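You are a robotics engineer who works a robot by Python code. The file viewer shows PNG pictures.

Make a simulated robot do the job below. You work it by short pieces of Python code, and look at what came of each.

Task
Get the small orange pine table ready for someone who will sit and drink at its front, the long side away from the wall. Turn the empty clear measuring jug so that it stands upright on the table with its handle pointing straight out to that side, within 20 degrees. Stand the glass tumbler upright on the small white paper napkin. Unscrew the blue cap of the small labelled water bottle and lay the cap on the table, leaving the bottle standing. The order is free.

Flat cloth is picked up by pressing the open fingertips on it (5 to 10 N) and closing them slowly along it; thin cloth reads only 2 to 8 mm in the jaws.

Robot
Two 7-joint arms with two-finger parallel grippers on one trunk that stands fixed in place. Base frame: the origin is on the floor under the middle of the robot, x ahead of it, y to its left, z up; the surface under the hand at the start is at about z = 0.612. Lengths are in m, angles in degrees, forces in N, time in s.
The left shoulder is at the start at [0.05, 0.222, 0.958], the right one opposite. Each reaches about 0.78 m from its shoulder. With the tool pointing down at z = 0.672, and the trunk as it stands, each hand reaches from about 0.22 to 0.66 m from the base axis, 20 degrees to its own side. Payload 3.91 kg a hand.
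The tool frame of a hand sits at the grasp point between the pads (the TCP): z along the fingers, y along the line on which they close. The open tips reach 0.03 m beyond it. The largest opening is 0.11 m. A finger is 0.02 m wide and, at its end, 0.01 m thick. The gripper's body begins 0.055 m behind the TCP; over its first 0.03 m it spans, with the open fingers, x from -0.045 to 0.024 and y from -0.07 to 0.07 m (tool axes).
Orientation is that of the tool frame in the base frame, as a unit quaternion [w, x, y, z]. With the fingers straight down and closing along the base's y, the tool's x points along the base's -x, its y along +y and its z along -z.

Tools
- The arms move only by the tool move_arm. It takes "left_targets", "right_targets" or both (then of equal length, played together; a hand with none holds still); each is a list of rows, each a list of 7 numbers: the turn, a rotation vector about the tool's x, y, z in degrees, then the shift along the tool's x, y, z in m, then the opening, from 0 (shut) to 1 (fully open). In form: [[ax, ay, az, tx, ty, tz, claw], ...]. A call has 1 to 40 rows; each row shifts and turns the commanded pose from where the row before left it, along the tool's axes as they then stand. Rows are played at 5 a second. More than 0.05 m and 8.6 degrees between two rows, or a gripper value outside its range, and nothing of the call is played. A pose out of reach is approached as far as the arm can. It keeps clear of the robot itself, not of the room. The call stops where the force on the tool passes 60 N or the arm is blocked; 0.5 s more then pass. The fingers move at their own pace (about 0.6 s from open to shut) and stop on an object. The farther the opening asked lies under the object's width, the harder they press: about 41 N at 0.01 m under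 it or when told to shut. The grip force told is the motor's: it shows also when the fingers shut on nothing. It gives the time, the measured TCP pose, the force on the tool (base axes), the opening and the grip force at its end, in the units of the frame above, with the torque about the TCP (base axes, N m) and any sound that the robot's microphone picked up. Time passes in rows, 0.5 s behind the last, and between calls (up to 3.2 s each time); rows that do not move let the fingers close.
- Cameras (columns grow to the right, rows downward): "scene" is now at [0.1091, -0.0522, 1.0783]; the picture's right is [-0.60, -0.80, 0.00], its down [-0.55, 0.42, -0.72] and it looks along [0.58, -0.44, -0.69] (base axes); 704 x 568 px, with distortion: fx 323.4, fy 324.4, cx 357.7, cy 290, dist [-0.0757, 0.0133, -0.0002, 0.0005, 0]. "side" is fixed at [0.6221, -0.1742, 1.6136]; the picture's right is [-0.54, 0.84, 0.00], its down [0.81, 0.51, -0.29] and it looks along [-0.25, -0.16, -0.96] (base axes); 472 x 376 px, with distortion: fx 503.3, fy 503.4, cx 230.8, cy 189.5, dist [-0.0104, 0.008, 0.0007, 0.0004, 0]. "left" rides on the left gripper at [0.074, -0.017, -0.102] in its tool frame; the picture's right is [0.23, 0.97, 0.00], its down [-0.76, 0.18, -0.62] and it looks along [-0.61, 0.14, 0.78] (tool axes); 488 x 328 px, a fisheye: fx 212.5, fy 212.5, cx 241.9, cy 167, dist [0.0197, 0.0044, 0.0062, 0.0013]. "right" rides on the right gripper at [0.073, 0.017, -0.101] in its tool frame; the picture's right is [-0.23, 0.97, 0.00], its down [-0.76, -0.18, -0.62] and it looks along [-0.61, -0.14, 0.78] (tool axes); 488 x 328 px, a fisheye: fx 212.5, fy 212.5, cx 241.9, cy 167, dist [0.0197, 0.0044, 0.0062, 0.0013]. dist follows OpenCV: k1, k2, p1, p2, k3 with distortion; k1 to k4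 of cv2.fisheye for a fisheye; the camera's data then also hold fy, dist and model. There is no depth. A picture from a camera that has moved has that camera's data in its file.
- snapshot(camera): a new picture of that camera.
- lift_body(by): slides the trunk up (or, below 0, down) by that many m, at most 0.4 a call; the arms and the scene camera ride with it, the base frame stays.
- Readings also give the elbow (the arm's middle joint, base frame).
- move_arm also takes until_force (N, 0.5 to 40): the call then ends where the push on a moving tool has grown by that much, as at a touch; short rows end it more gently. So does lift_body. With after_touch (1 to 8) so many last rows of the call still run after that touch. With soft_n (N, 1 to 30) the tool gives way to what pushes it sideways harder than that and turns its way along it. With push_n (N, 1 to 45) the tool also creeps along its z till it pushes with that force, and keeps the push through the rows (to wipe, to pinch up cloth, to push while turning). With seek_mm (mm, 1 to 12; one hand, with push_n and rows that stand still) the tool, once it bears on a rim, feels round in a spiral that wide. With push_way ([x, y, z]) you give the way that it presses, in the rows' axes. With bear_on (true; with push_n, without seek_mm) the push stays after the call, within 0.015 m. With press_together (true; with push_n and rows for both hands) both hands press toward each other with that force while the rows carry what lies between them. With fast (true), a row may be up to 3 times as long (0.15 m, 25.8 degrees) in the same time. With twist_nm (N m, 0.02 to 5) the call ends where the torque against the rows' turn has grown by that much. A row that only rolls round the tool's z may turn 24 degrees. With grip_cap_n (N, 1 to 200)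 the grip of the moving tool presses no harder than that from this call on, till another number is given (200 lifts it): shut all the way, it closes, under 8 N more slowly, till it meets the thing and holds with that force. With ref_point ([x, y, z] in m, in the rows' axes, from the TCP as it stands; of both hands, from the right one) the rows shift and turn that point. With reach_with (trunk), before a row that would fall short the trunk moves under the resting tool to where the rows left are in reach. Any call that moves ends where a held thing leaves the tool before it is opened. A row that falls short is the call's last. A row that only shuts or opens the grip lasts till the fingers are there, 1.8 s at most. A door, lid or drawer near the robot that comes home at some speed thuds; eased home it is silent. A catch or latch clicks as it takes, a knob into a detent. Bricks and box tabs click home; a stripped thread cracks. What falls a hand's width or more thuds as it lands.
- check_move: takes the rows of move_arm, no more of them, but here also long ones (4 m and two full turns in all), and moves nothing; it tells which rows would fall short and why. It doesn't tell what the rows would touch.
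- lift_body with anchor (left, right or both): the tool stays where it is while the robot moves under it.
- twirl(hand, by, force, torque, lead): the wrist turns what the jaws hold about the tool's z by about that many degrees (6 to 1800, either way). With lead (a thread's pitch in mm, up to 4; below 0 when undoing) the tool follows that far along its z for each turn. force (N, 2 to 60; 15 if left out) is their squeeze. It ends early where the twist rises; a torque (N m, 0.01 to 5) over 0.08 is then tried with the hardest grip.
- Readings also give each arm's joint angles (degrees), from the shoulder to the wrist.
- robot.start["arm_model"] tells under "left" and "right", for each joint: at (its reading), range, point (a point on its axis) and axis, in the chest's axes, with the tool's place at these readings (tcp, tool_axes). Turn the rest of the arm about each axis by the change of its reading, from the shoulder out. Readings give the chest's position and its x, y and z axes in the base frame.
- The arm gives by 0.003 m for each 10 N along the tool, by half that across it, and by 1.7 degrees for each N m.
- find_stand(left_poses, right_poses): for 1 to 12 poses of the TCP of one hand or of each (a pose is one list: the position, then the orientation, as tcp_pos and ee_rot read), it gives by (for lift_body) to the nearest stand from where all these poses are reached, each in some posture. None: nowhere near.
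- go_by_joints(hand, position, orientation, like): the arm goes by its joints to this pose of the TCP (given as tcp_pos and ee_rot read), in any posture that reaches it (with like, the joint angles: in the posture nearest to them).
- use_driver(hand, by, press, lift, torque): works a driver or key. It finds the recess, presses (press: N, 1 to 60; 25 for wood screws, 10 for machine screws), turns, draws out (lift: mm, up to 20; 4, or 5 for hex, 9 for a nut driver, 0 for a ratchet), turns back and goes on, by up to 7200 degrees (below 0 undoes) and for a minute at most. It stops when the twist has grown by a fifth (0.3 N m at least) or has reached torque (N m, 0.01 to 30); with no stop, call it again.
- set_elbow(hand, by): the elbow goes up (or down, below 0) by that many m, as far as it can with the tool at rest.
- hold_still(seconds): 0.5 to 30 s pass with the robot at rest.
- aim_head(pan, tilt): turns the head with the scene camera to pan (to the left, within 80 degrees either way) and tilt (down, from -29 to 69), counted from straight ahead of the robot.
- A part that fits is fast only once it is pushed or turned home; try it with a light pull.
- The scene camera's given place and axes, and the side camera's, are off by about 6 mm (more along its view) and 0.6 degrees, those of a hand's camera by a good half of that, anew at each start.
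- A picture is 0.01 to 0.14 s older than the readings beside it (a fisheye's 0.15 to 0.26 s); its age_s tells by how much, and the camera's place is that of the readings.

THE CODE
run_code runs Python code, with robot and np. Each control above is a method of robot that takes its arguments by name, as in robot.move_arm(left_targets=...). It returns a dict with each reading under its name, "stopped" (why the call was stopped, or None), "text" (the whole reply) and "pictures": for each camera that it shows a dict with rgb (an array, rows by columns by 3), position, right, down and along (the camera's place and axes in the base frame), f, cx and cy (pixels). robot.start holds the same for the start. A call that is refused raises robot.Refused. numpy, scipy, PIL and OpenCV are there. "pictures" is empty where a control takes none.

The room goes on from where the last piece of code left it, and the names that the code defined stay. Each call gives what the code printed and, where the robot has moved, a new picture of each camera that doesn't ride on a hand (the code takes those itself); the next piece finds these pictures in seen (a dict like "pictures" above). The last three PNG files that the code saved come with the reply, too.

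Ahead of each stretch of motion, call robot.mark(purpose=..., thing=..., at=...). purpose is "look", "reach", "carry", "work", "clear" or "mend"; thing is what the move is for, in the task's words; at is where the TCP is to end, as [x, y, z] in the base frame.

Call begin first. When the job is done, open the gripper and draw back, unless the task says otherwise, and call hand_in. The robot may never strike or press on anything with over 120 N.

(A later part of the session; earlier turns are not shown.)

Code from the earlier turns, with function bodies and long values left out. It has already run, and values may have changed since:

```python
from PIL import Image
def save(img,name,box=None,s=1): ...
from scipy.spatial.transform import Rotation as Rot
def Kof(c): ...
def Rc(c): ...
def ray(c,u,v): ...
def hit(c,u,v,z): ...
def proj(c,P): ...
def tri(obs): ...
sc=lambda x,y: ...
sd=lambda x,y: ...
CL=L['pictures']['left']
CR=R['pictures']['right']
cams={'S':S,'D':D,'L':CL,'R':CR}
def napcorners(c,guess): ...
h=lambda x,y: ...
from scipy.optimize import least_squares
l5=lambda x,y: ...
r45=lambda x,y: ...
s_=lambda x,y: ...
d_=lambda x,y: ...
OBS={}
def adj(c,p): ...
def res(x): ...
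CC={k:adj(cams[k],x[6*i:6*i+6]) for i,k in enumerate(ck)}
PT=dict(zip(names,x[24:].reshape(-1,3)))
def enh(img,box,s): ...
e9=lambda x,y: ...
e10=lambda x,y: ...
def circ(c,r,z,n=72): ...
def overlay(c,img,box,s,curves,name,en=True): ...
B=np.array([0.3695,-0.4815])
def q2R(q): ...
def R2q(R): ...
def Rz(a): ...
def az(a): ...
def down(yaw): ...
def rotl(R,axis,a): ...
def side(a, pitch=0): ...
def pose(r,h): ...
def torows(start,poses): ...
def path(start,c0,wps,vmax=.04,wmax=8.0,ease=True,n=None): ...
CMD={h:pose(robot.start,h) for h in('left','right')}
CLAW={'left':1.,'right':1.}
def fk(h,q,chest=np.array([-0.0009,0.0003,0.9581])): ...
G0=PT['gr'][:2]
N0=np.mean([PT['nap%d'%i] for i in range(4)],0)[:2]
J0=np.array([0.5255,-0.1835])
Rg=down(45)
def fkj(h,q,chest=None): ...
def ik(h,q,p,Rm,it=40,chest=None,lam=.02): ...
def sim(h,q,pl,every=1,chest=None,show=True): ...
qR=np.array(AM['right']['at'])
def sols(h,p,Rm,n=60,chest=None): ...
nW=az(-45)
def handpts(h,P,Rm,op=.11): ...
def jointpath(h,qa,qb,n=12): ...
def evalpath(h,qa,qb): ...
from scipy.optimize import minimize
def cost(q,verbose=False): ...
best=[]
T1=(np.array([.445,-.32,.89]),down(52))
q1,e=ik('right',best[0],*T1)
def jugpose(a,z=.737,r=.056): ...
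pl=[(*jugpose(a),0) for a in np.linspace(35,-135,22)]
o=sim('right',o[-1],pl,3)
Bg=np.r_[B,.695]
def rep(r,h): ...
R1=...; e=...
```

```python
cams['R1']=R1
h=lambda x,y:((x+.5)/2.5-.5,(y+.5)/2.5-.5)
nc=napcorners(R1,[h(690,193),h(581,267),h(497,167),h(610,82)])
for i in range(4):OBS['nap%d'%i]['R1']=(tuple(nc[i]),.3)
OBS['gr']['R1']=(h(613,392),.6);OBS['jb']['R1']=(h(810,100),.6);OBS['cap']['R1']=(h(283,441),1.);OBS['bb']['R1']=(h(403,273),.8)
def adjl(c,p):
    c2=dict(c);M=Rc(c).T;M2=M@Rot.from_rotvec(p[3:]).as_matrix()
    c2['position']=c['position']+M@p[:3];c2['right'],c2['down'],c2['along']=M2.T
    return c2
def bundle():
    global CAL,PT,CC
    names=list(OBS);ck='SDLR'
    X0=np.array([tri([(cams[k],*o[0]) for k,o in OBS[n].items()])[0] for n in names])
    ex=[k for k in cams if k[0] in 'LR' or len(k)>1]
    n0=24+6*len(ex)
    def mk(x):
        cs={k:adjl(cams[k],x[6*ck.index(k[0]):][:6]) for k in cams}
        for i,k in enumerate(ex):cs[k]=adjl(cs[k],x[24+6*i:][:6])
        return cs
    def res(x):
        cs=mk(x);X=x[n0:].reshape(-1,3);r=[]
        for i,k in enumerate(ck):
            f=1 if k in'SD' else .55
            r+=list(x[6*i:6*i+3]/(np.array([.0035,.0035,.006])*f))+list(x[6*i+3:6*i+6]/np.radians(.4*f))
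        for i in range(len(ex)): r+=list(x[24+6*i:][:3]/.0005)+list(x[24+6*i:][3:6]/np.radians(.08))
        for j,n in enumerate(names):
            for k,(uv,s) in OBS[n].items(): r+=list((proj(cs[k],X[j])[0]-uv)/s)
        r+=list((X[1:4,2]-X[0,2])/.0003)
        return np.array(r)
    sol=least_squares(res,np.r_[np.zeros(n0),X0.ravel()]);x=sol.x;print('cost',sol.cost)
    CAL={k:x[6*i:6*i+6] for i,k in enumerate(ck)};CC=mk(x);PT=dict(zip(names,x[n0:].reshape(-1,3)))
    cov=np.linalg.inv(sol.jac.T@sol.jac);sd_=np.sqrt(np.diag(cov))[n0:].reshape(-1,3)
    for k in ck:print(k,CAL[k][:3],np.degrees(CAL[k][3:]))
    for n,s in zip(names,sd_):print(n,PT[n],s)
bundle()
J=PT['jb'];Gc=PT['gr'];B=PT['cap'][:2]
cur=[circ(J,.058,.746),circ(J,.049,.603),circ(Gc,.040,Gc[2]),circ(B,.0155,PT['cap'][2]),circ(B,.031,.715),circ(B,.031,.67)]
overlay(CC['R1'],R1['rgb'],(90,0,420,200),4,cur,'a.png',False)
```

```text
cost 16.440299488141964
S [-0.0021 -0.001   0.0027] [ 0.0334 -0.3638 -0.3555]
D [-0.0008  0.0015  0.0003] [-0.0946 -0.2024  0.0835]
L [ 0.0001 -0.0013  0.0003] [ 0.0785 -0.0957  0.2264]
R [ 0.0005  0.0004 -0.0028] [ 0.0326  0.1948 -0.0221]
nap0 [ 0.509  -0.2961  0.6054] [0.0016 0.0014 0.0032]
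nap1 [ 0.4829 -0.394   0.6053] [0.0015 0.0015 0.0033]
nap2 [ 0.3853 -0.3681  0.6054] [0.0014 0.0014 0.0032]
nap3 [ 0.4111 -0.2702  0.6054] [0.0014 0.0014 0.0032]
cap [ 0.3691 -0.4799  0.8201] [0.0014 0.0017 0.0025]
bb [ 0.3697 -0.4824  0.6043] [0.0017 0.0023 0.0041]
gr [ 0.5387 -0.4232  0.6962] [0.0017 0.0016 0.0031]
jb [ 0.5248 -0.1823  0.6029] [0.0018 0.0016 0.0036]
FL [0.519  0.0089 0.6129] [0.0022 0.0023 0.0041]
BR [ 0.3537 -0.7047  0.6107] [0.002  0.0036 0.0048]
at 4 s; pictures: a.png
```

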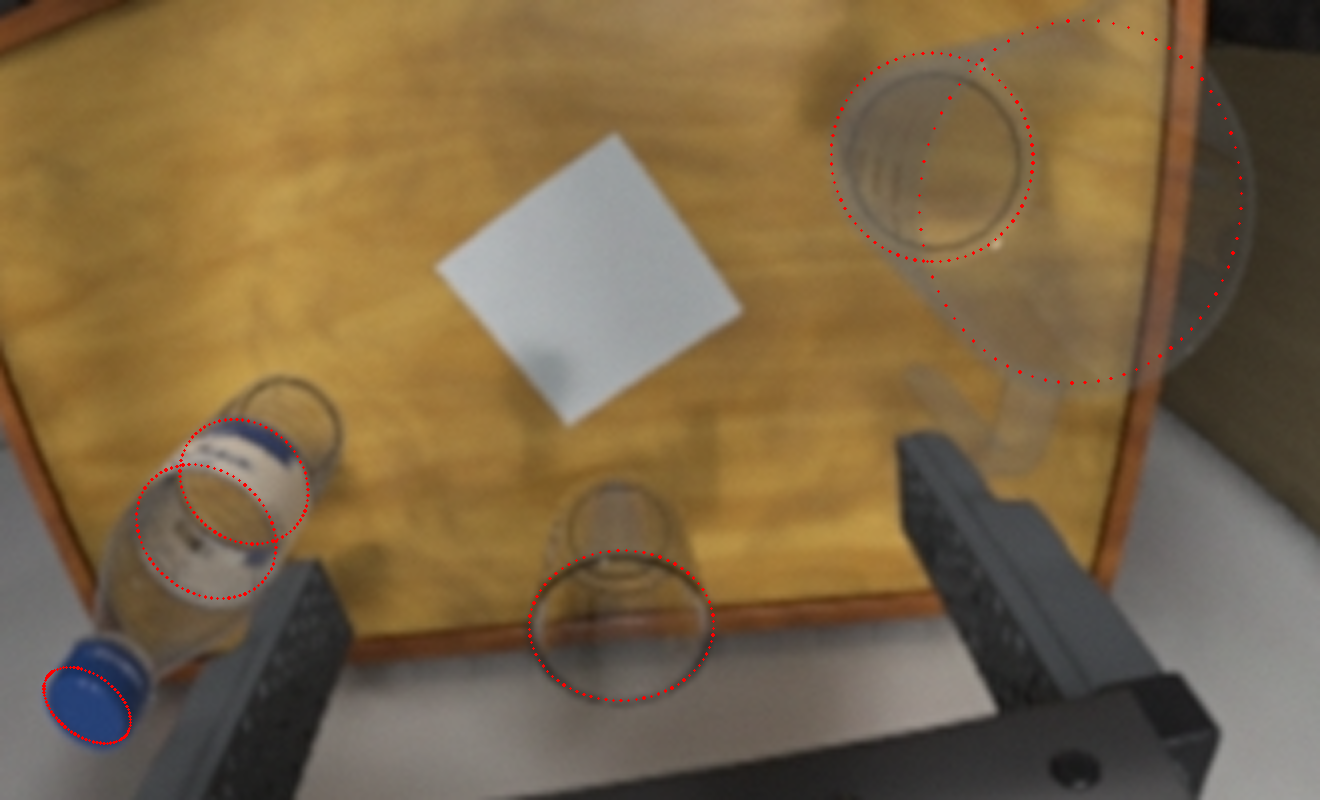

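```python
G0=PT['gr'][:2].copy();N0=np.mean([PT['nap%d'%i] for i in range(4)],0)[:2];J0=PT['jb'][:2].copy()
def play(h,pl,check=True,**kw):
    rows=torows(CMD[h],pl)
    if check:
        c=robot.check_move(**{h+'_targets':rows})
        if 'fall short' in c['text']: print('NOT PLAYED',c['text']);return None
    r=robot.move_arm(**{h+'_targets':rows},**kw)
    CMD[h]=(pl[-1][0],pl[-1][1]) if r['stopped'] is None else pose(r,h);CLAW[h]=pl[-1][2]
    rep(r,h)
    for k in r:
        if 'sound' in k or 'heard' in k:print(k,r[k])
    return r
pl=path(CMD['right'],1,[([*G0,.765],Rg,1),([*G0,.675],Rg,1)],vmax=.03)
print(len(pl),robot.check_move(right_targets=torows(CMD['right'],pl))['text'])
r=play('right',pl)
if r:
    R2=robot.snapshot(camera='right')['pictures']['right'];c=adjl(R2,CAL['R'])
    overlay(c,R2['rgb'],(0,0,488,328),2.5,[circ(G0,.04,.696),circ(G0,.034,.604)],'a.png',False)
```

```text
11 every row is in reach
right stop: None p [ 0.5375 -0.425   0.6747] y-az 45.0 z [ 0.002 -0.001 -1.   ] F [0.1, 0.6, -0.4] T [0.04, 0.0, 0.0] open 0.11 grip 0.1 
  q [92.4, 47.7, -116.6, 56.3, -74.3, 70.5, -129.4] elb [0.2631, -0.4282, 0.9577] chest [-0.0003, -0.0004, 0.9552] t 7.2
at 7 s; pictures: scene, side, a.png
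```

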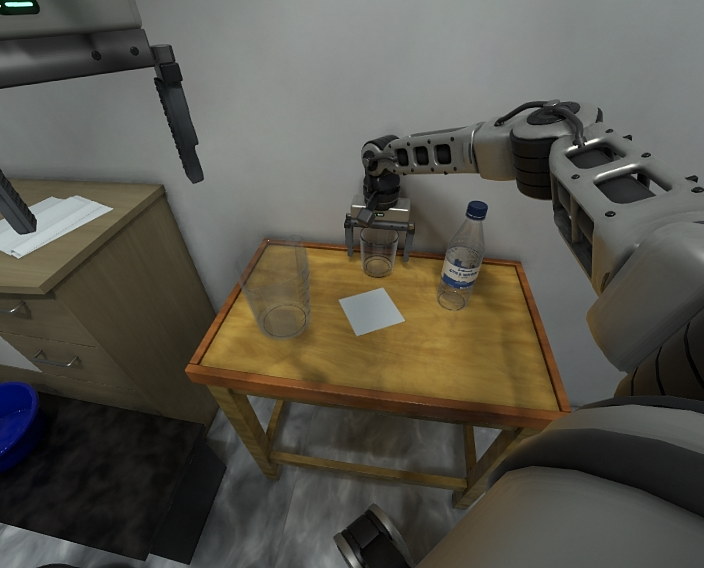

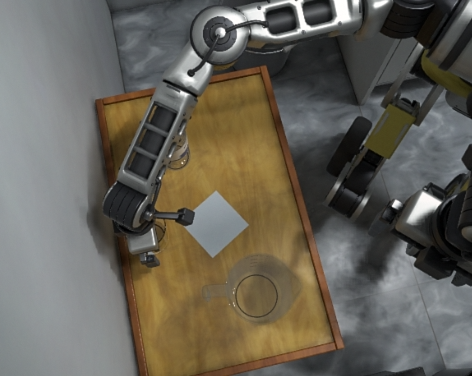

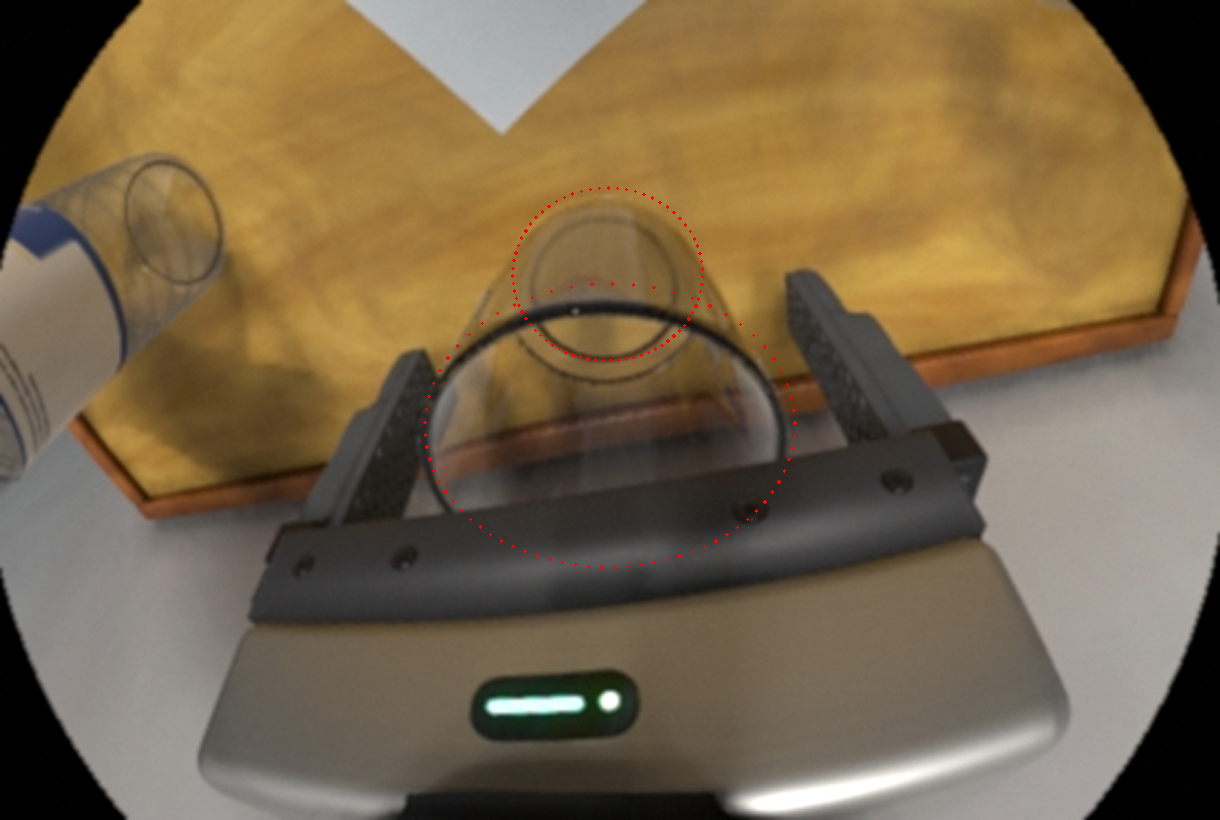

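```python
def compose(start,rows,mode):
    p,Rm=start[0].copy(),start[1].copy()
    for w in rows:
        R2_=Rm@Rot.from_rotvec(np.radians(w[:3])).as_matrix()
        p=p+(Rm if mode==0 else R2_)@np.array(w[3:6]);Rm=R2_
    return p
rows=torows(T1,pl);print(compose(T1,rows,0),compose(T1,rows,1),r['right_tcp_pos'])
c=adjl(R2,CAL['R'])
def fitc(pts):
    A=np.c_[2*pts[:,:2],np.ones(len(pts))];s=np.linalg.lstsq(A,(pts[:,:2]**2).sum(1),rcond=None)[0];R_=np.sqrt(s[2]+s[0]**2+s[1]**2)
    return s[:2],R_,np.std(np.linalg.norm(pts[:,:2]-s[:2],axis=1))
rim=[h(*p) for p in[(448,507),(428,445),(436,392),(470,349),(530,316),(595,306),(660,312),(725,341),(768,388),(782,440)]]
for z in(.690,.693,.696,.699):print(z,fitc(np.array([hit(c,*p,z) for p in rim])))
print('napcorner',hit(c,*h(502,135),.605),PT['nap1'],'bb',hit(c,*h(174,221),.604))
```

```text
[ 0.5387 -0.4232  0.675 ] [ 0.537  -0.4247  0.675 ] [0.5375, -0.425, 0.6747]
0.69 (array([ 0.5423, -0.4318]), np.float64(0.04217449211543097), np.float64(0.0002917305490315916))
0.693 (array([ 0.5408, -0.4294]), np.float64(0.0407557800996282), np.float64(0.0002819169955179256))
0.696 (array([ 0.5392, -0.4269]), np.float64(0.039337068083831), np.float64(0.00027210344200422325))
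0.699 (array([ 0.5377, -0.4244]), np.float64(0.03791835606802792), np.float64(0.0002622898884905485))
napcorner [ 0.4821 -0.396   0.605 ] [ 0.4829 -0.394   0.6053] bb [ 0.3692 -0.4823  0.604 ]
at 7 s; pictures: none, as the robot has not moved
```

```python
def torows(start,poses):
    p,Rm=start;rows=[]
    for p2,R2_,c in poses:
        rows.append([*map(float,np.degrees(Rot.from_matrix(Rm.T@R2_).as_rotvec())),*map(float,R2_.T@(p2-p)),float(np.clip(c,0,1))]);p,Rm=p2,R2_
    return rows
CMD['right']=(np.array([0.5372,-0.4248,0.675]),Rg)
r=play('right',[(*CMD['right'],0.)],check=False,grip_cap_n=18)
if .07<r['right_opening']<.085:
    NT=N0+np.array([-.0023,.0003])
    robot.mark(purpose='carry',thing='glass tumbler',at=[float(NT[0]),float(NT[1]),.676])
    p0=CMD['right'][0]
    pl=path(CMD['right'],0,[(p0+[-.003,.003,.022],Rg,0),([*(p0[:2]+NT)/2,.707],Rg,0),([NT[0]+.002,NT[1]-.002,.697],Rg,0),([*NT,.682],Rg,0)],vmax=.022)
    r=play('right',pl)
    R3=robot.snapshot(camera='right')['pictures']['right'];c=adjl(R3,CAL['R'])
    overlay(c,R3['rgb'],(0,0,488,328),2.5,[circ(N0,.034,.611),np.array([PT['nap%d'%i] for i in range(4)])],'a.png',False)
```

```text
right stop: None p [ 0.5373 -0.4252  0.6746] y-az 45.0 z [ 0.004  0.    -1.   ] F [-0.7, -0.1, -0.5] T [0.03, -0.02, -0.01] open 0.0796 grip 16.0 
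  q [92.4, 47.8, -116.6, 56.4, -74.3, 70.4, -129.4] elb [0.2635, -0.4318, 0.9561] chest [-0.0003, -0.0004, 0.9552] t 9.1
right stop: None p [ 0.4451 -0.3305  0.6825] y-az 44.8 z [ 0.001 -0.003 -1.   ] F [-1.3, -0.3, -2.0] T [0.03, 0.05, 0.0] open 0.0795 grip 15.8 
  q [100.7, 59.2, -120.6, 96.9, -87.0, 68.1, -99.2] elb [0.2167, -0.4714, 0.9795] chest [0.0002, -0.0014, 0.9582] t 11.4
at 11 s; pictures: scene, side, a.png
```

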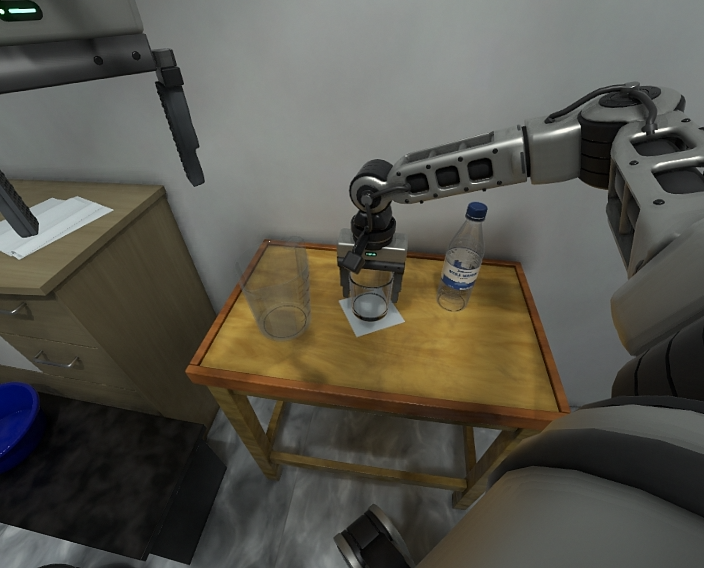

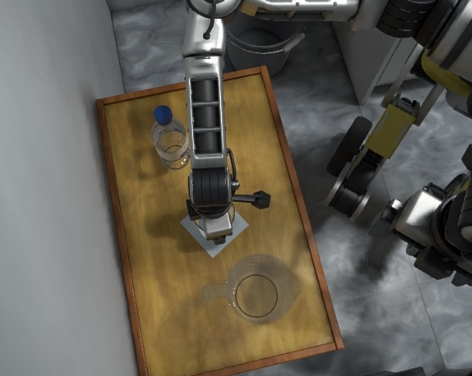

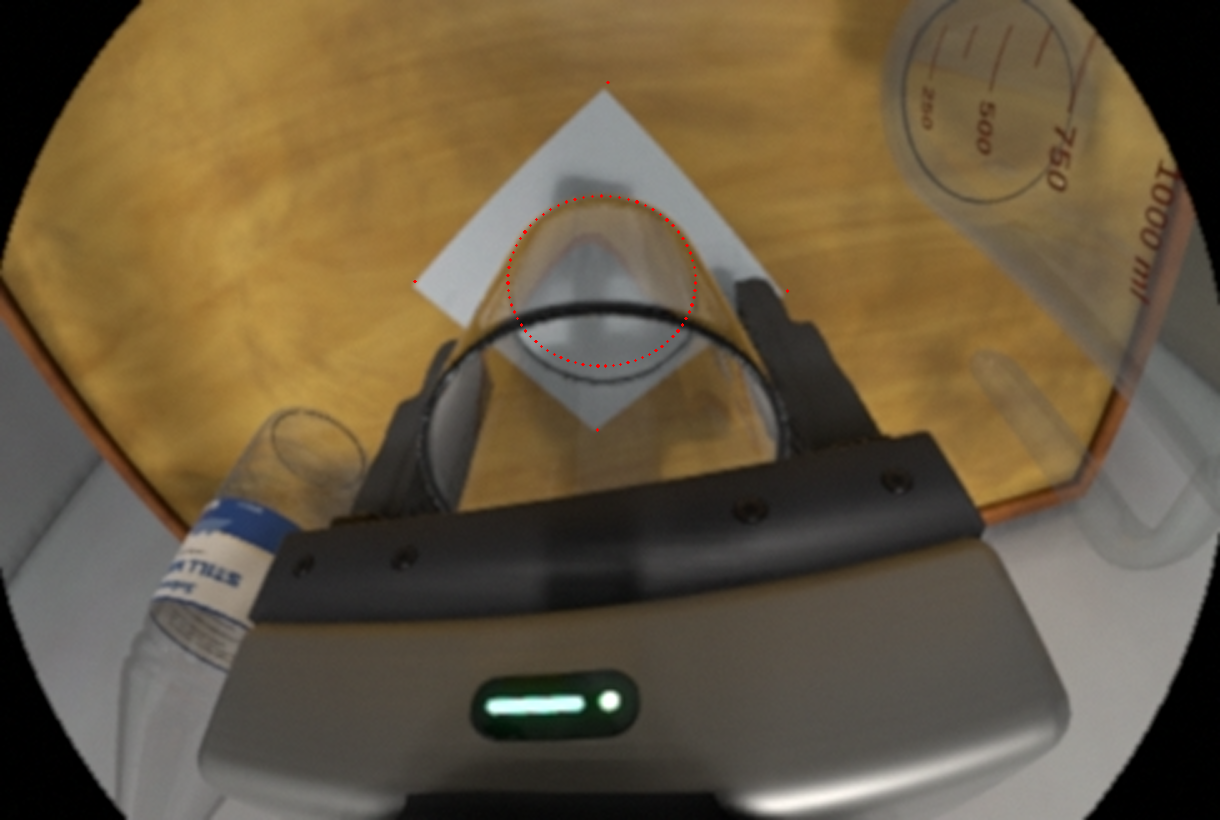

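```python
p0=CMD['right'][0]
pl=[(p0+[0,0,-d],Rg,0.) for d in(.003,.005,.0065,.008,.0095,.011)]
r=play('right',pl,until_force=3.0);print(r['text'])
```

```text
right stop: stopped in row 6 (right hand): the force on the tool changed by as much as was asked; the commanded pose now lies on the row's line, as far along as the tool got p [ 0.4474 -0.3306  0.6748] y-az 45.0 z [ 0.    -0.004 -1.   ] F [0.2, -0.1, -2.5] T [-0.02, 0.03, -0.01] open 0.0795 grip 16.5 
  q [99.5, 58.7, -120.6, 96.0, -87.3, 67.2, -99.4] elb [0.2159, -0.4694, 0.9772] chest [0.0003, -0.0014, 0.9581] t 13.0
time_s: 13.0
left_tcp_pos: [0.4031, -0.0334, 0.9922]
left_ee_rot: [0.0, -0.001, 1.0, 0.0]
left_contact_force: [-0.1, 0.6, 0.2]
left_ft_torque: [0.01, -0.01, -0.01]
left_opening: 0.1099
left_finger_force: 0.1
left_joint angles: [107.8, 2.2, -68.7, 74.5, 102.7, -115.2, 78.6]
left_elbow: [0.3325, 0.2168, 1.0563]
right_tcp_pos: [0.4474, -0.3306, 0.6748]
right_ee_rot: [0.001, 0.383, 0.924, -0.002]
right_contact_force: [0.2, -0.1, -2.5]
right_ft_torque: [-0.02, 0.03, -0.01]
right_opening: 0.0795
right_finger_force: 16.5
right_joint angles: [99.5, 58.7, -120.6, 96.0, -87.3, 67.2, -99.4]
right_elbow: [0.2159, -0.4694, 0.9772]
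right joints allow a turn about the tool's z of: [270.0, -70.0]
trunk travel left (down, up): [-0.2, 0.282]
chest position: [0.0003, -0.0014, 0.9581]
chest axes: [[1.0, 0.0, -0.0002], [0.0, 1.0, 0.0001], [0.0002, -0.0001, 1.0]]
head pan, tilt: [-37.1, 43.7]
stopped in row 6 (right hand): the force on the tool changed by as much as was asked; the commanded pose now lies on the row's line, as far along as the tool got
at 13 s; pictures: scene, side
```

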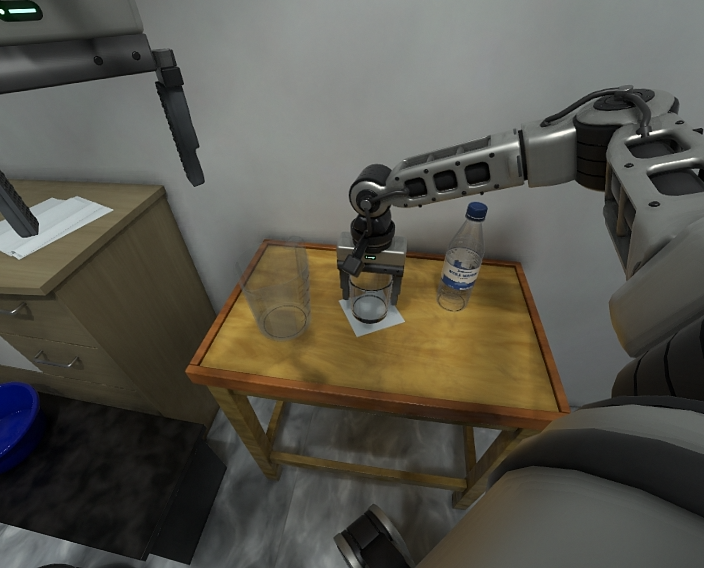

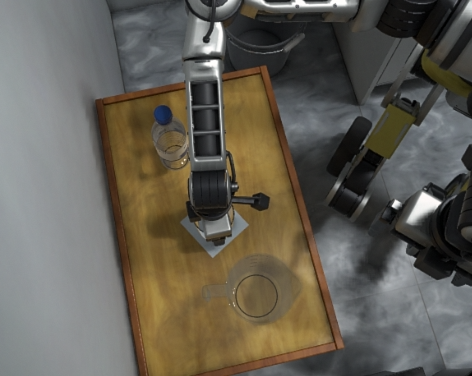

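```python
d=ray(CC['S'],163,186);p=CC['S']['position'];pc=p+d*(.757-p@nW)/(d@nW);print('cabinet corner',pc,pc@az(45))
def jugpose(a,z=.742,r=.0575,J=None):
    J=J0 if J is None else J
    Rm=down(a);t=np.radians(4.);zz=np.array([0,0,-np.cos(t)])-az(a)*np.sin(t);x=Rm[:,0]
    return np.r_[J,z]+(r+(z-.742)*np.tan(t))*az(a),np.c_[x,np.cross(zz,x),zz]
p0=np.array([.4470,-.3306,.6748]);CMD['right']=(np.array([NT[0],NT[1],.6745]),Rg);p0=CMD['right'][0]
robot.mark(purpose='clear',thing='glass tumbler',at=[float(p0[0]),float(p0[1]),.76])
pl1=[(p0+[0,0,-.0005],Rg,.9)]+[(p0+[0,0,-.0005],Rg,.9)]
pl2=path((p0+[0,0,-.0005],Rg),.9,[(p0+[0,0,.06],Rg,.9),(p0+[.02,.028,.115],down(43),.8),(*jugpose(35,.805),.38)],vmax=.035)
print(robot.check_move(right_targets=torows(CMD['right'],pl1+pl2))['text'])
for p_,R_,c_ in pl2:print(p_.round(3),round(c_,2))
```

```text
cabinet corner [ 0.9684 -0.1022  0.7376] 0.6125133871136113
every row is in reach
[ 0.445 -0.332  0.69 ] 0.9
[ 0.445 -0.332  0.722] 0.9
[ 0.447 -0.328  0.754] 0.87
[ 0.457 -0.314  0.781] 0.83
[ 0.474 -0.291  0.793] 0.75
[ 0.492 -0.265  0.798] 0.66
[ 0.511 -0.239  0.801] 0.59
[ 0.529 -0.212  0.803] 0.52
[ 0.548 -0.186  0.804] 0.46
[ 0.566 -0.16   0.805] 0.41
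[ 0.575 -0.147  0.805] 0.38
at 13 s; pictures: scene, side
```

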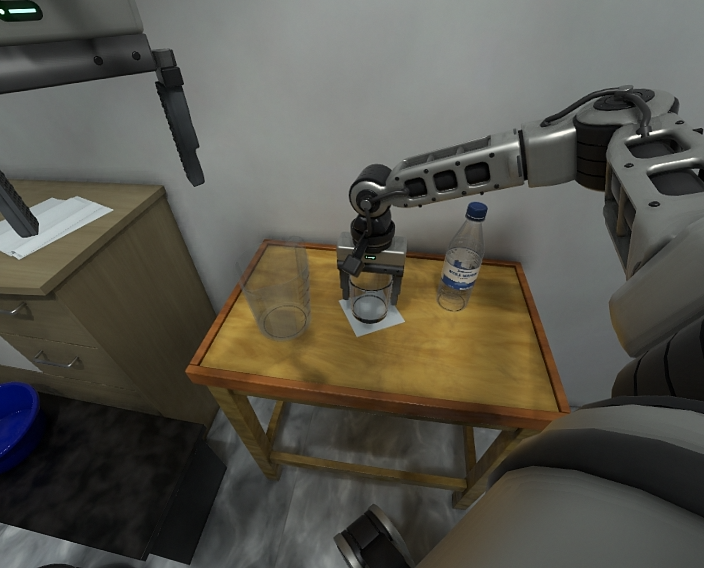

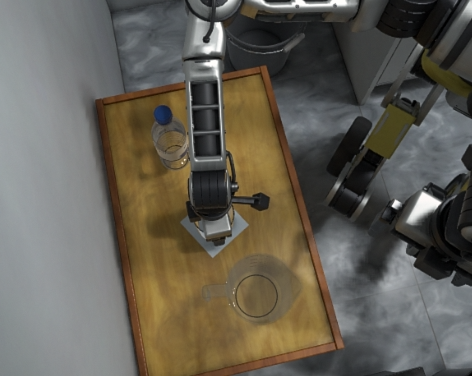

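```python
pl=pl1+path((p0+[0,0,-.0005],Rg),.9,[(p0+[0,0,.085],Rg,.9)],vmax=.035)
r=play('right',pl)
robot.mark(purpose='reach',thing='measuring jug',at=[float(v) for v in jugpose(35)[0]])
pl=path(CMD['right'],.9,[(p0+[.03,.04,.128],down(43),.75),(*jugpose(35,.808),.38)],vmax=.035)
r=play('right',pl)
R4=robot.snapshot(camera='right')['pictures']['right'];c=adjl(R4,CAL['R'])
save(R4['rgb'],'b.png',None,2.5)
overlay(c,R4['rgb'],(0,0,488,328),2.5,[circ(J0,.059,.748),circ(J0,.041,.604),circ(N0,.04,.696)],'a.png',False)
```

```text
right stop: None p [ 0.4477 -0.3291  0.7626] y-az 45.0 z [ 0.    -0.004 -1.   ] F [-0.6, -0.2, -0.4] T [-0.02, -0.03, 0.03] open 0.0984 grip 0.1 
  q [108.5, 61.4, -115.4, 98.8, -82.7, 79.8, -100.0] elb [0.2039, -0.4756, 1.0012] chest [0.0002, -0.0013, 0.9582] t 14.8
right stop: None p [ 0.5738 -0.1414  0.8092] y-az 34.9 z [-0.061 -0.036 -0.997] F [-0.5, 0.2, 0.0] T [-0.03, 0.01, -0.05] open 0.0582 grip 0.4 
  q [102.1, 15.2, -108.1, 52.4, -71.5, 89.7, -90.3] elb [0.3354, -0.2803, 1.0129] chest [0.0007, 0.0002, 0.9598] t 16.9
at 17 s; pictures: scene, side, b.png, a.png
```

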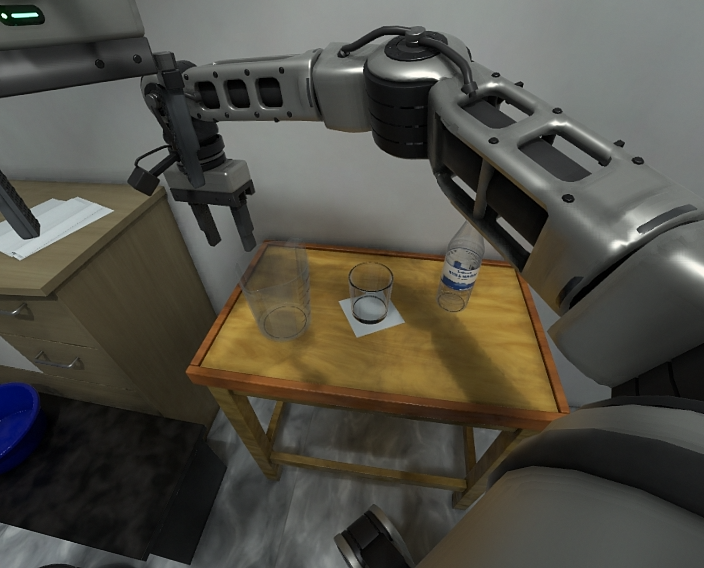

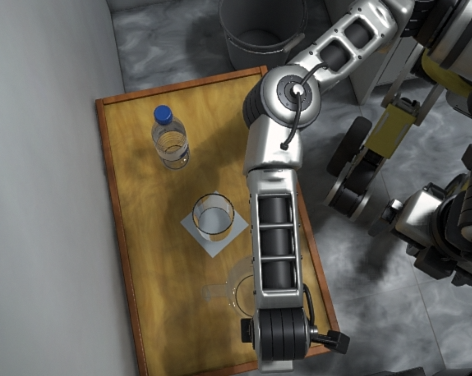

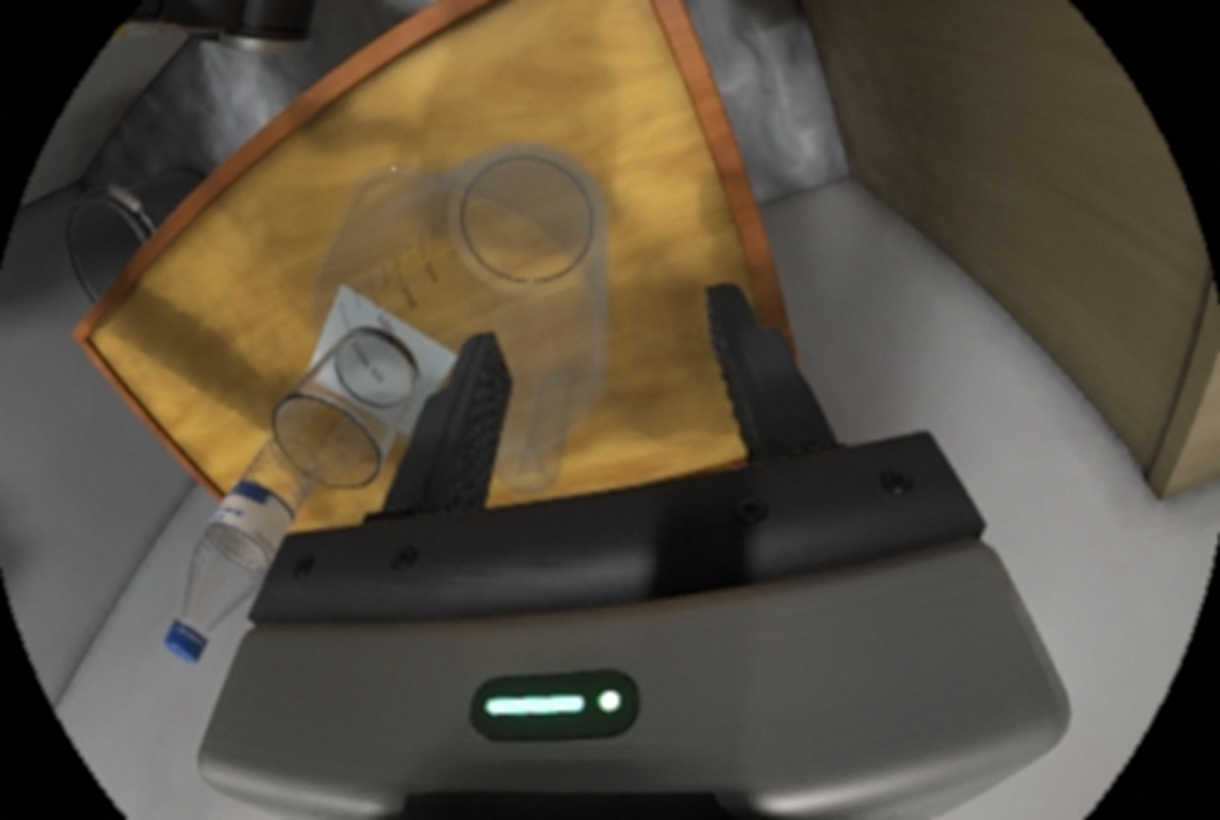

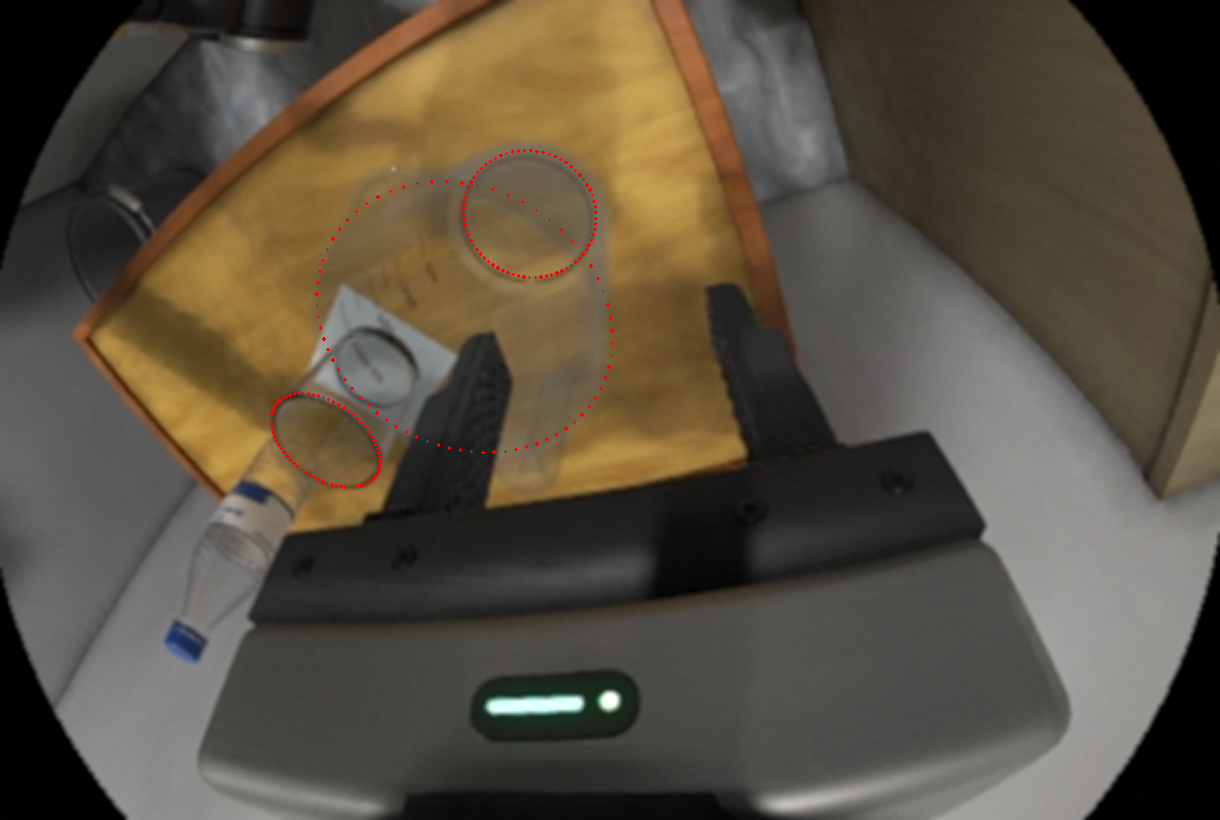

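```python
MOUNT={}
for hh,c0 in(('left',CL),('right',CR)):
    p,Rm=pose(robot.start,hh);MOUNT[hh]=(Rm.T@(c0['position']-p),Rm.T@Rc(c0).T)
def now(hh):
    c=robot.snapshot(camera=hh)['pictures'][hh];Rm=Rc(c).T@MOUNT[hh][1].T;Rm=Rot.from_matrix(Rm).as_matrix()
    return c['position']-Rm@MOUNT[hh][0],Rm,c
p,Rm,R5=now('right');print(p,CMD['right'][0],np.degrees(Rot.from_matrix(Rm.T@CMD['right'][1]).as_rotvec()))
c=adjl(R5,CAL['R'])
Image.fromarray(enh(R5['rgb'],(110,45,270,210),7)).save('a.png')
overlay(c,R5['rgb'],(110,45,270,210),7,[circ(J0,.059,.748),circ(J0,.041,.604)],'b.png')
```

```text
[ 0.5723 -0.1399  0.8097] [ 0.5757 -0.1466  0.808 ] [-0.0146 -0.0782 -0.094 ]
at 18 s; pictures: a.png, b.png
```

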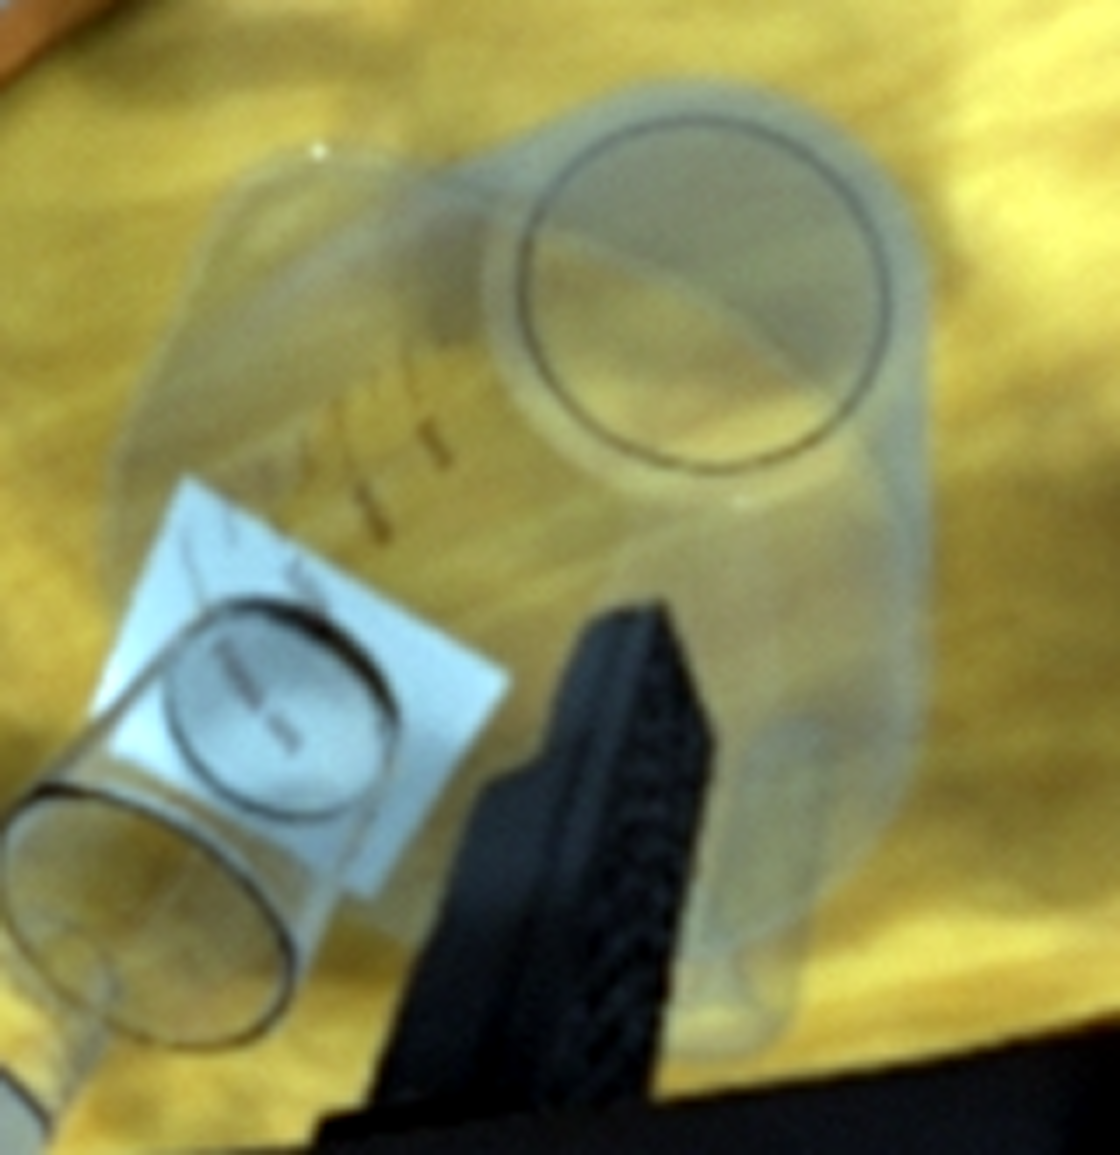

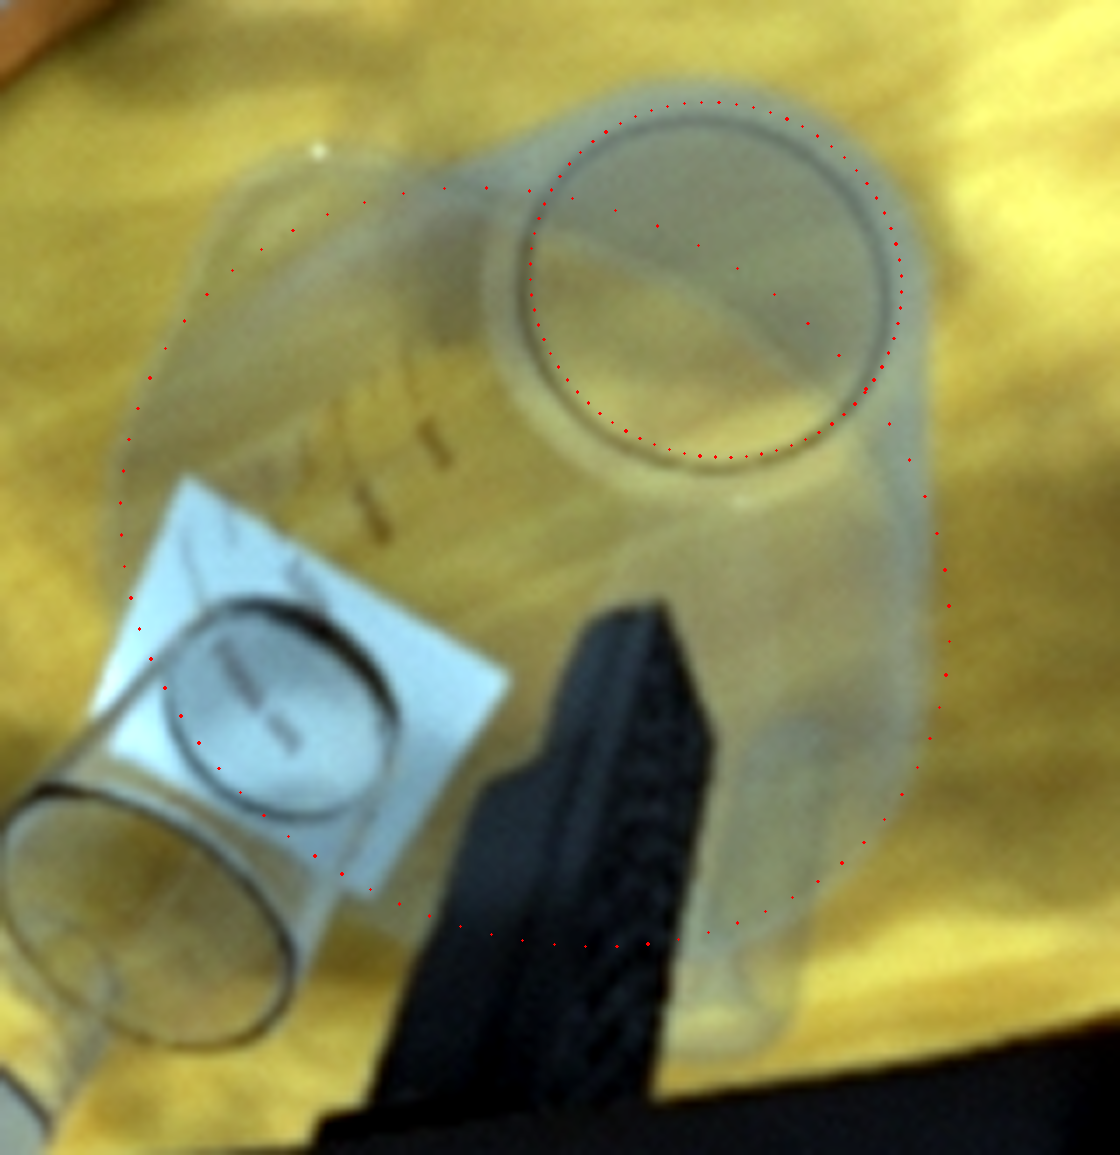

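```python
st=(p0+[0,0,.085],Rg);rows=torows(st,pl)
print('delta mode0',compose(st,rows,0)-st[0],'mode1',compose(st,rows,1)-st[0],'measured',p-np.array([0.4477,-0.3291,0.7626]))
e7=lambda x,y:(110+(x+.5)/7-.5,45+(y+.5)/7-.5)
ring=[e7(*q) for q in[(700,118),(600,150),(523,280),(560,390),(640,455),(720,470),(820,432),(887,300),(850,195),(780,138)]]
print('ring',fitc(np.array([hit(c,*q,.604) for q in ring])))
rimp=[e7(*q) for q in[(600,250),(700,300),(800,375),(932,640),(920,750),(880,835),(820,898),(390,935),(102,560),(110,470)]]
for z in(.742,.746,.75):print(z,fitc(np.array([hit(c,*q,z) for q in rimp])))
```

```text
delta mode0 [0.1263 0.1882 0.0507] mode1 [0.1309 0.1851 0.0485] measured [0.1246 0.1892 0.0471]
ring (array([ 0.5236, -0.1862]), np.float64(0.04051094532292924), np.float64(0.0003664127672665162))
0.742 (array([ 0.5224, -0.1933]), np.float64(0.06244743605572671), np.float64(0.0001941023891621437))
0.746 (array([ 0.5231, -0.1903]), np.float64(0.06098256306098536), np.float64(0.0001895491942504491))
0.75 (array([ 0.5237, -0.1873]), np.float64(0.059517690066249594), np.float64(0.0001849959993387444))
at 18 s; pictures: none, as the robot has not moved
```

```python
def torows(start,poses):
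    p,Rm=start;rows=[]
    for p2,R2_,c in poses:
        rows.append([*map(float,np.degrees(Rot.from_matrix(Rm.T@R2_).as_rotvec())),*map(float,Rm.T@(p2-p)),float(np.clip(c,0,1))]);p,Rm=p2,R2_
    return rows
J0=np.array([.5240,-.1850])
CMD['right']=(np.array([.5728,-.1404,.8097]),CMD['right'][1])
pl=path(CMD['right'],.38,[(*jugpose(35,.785),.36),(*jugpose(35,.744),.3)],vmax=.025)
r=play('right',pl)
p,Rm,R6=now('right');print(p,CMD['right'][0])
save(R6['rgb'],'a.png',None,2.5)
if r['stopped'] is None and np.linalg.norm(r['right_contact_force'])<3:
    r=play('right',[(*CMD['right'],0.)],check=False,grip_cap_n=20)
    p,Rm,R7=now('right');save(R7['rgb'],'b.png',None,2.5)
```

```text
right stop: None p [ 0.5723 -0.1531  0.7453] y-az 34.8 z [-0.06  -0.041 -0.997] F [-0.1, 0.8, -0.2] T [0.0, 0.03, 0.0] open 0.0335 grip 0.0 
  q [97.4, 16.7, -112.2, 54.5, -72.3, 82.3, -90.2] elb [0.3387, -0.2893, 0.9847] chest [0.0003, -0.0002, 0.9572] t 19.2
[ 0.5715 -0.1513  0.7443] [ 0.5712 -0.1519  0.744 ]
right stop: None p [ 0.5724 -0.153   0.7455] y-az 34.8 z [-0.056 -0.043 -0.997] F [-0.1, 1.3, 0.5] T [-0.01, -0.04, -0.05] open 0.0047 grip 13.4 
  q [97.5, 16.7, -112.2, 54.6, -72.4, 82.2, -90.2] elb [0.3387, -0.2893, 0.9847] chest [0.0003, -0.0002, 0.9572] t 20.6
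at 21 s; pictures: scene, side, a.png, b.png
```

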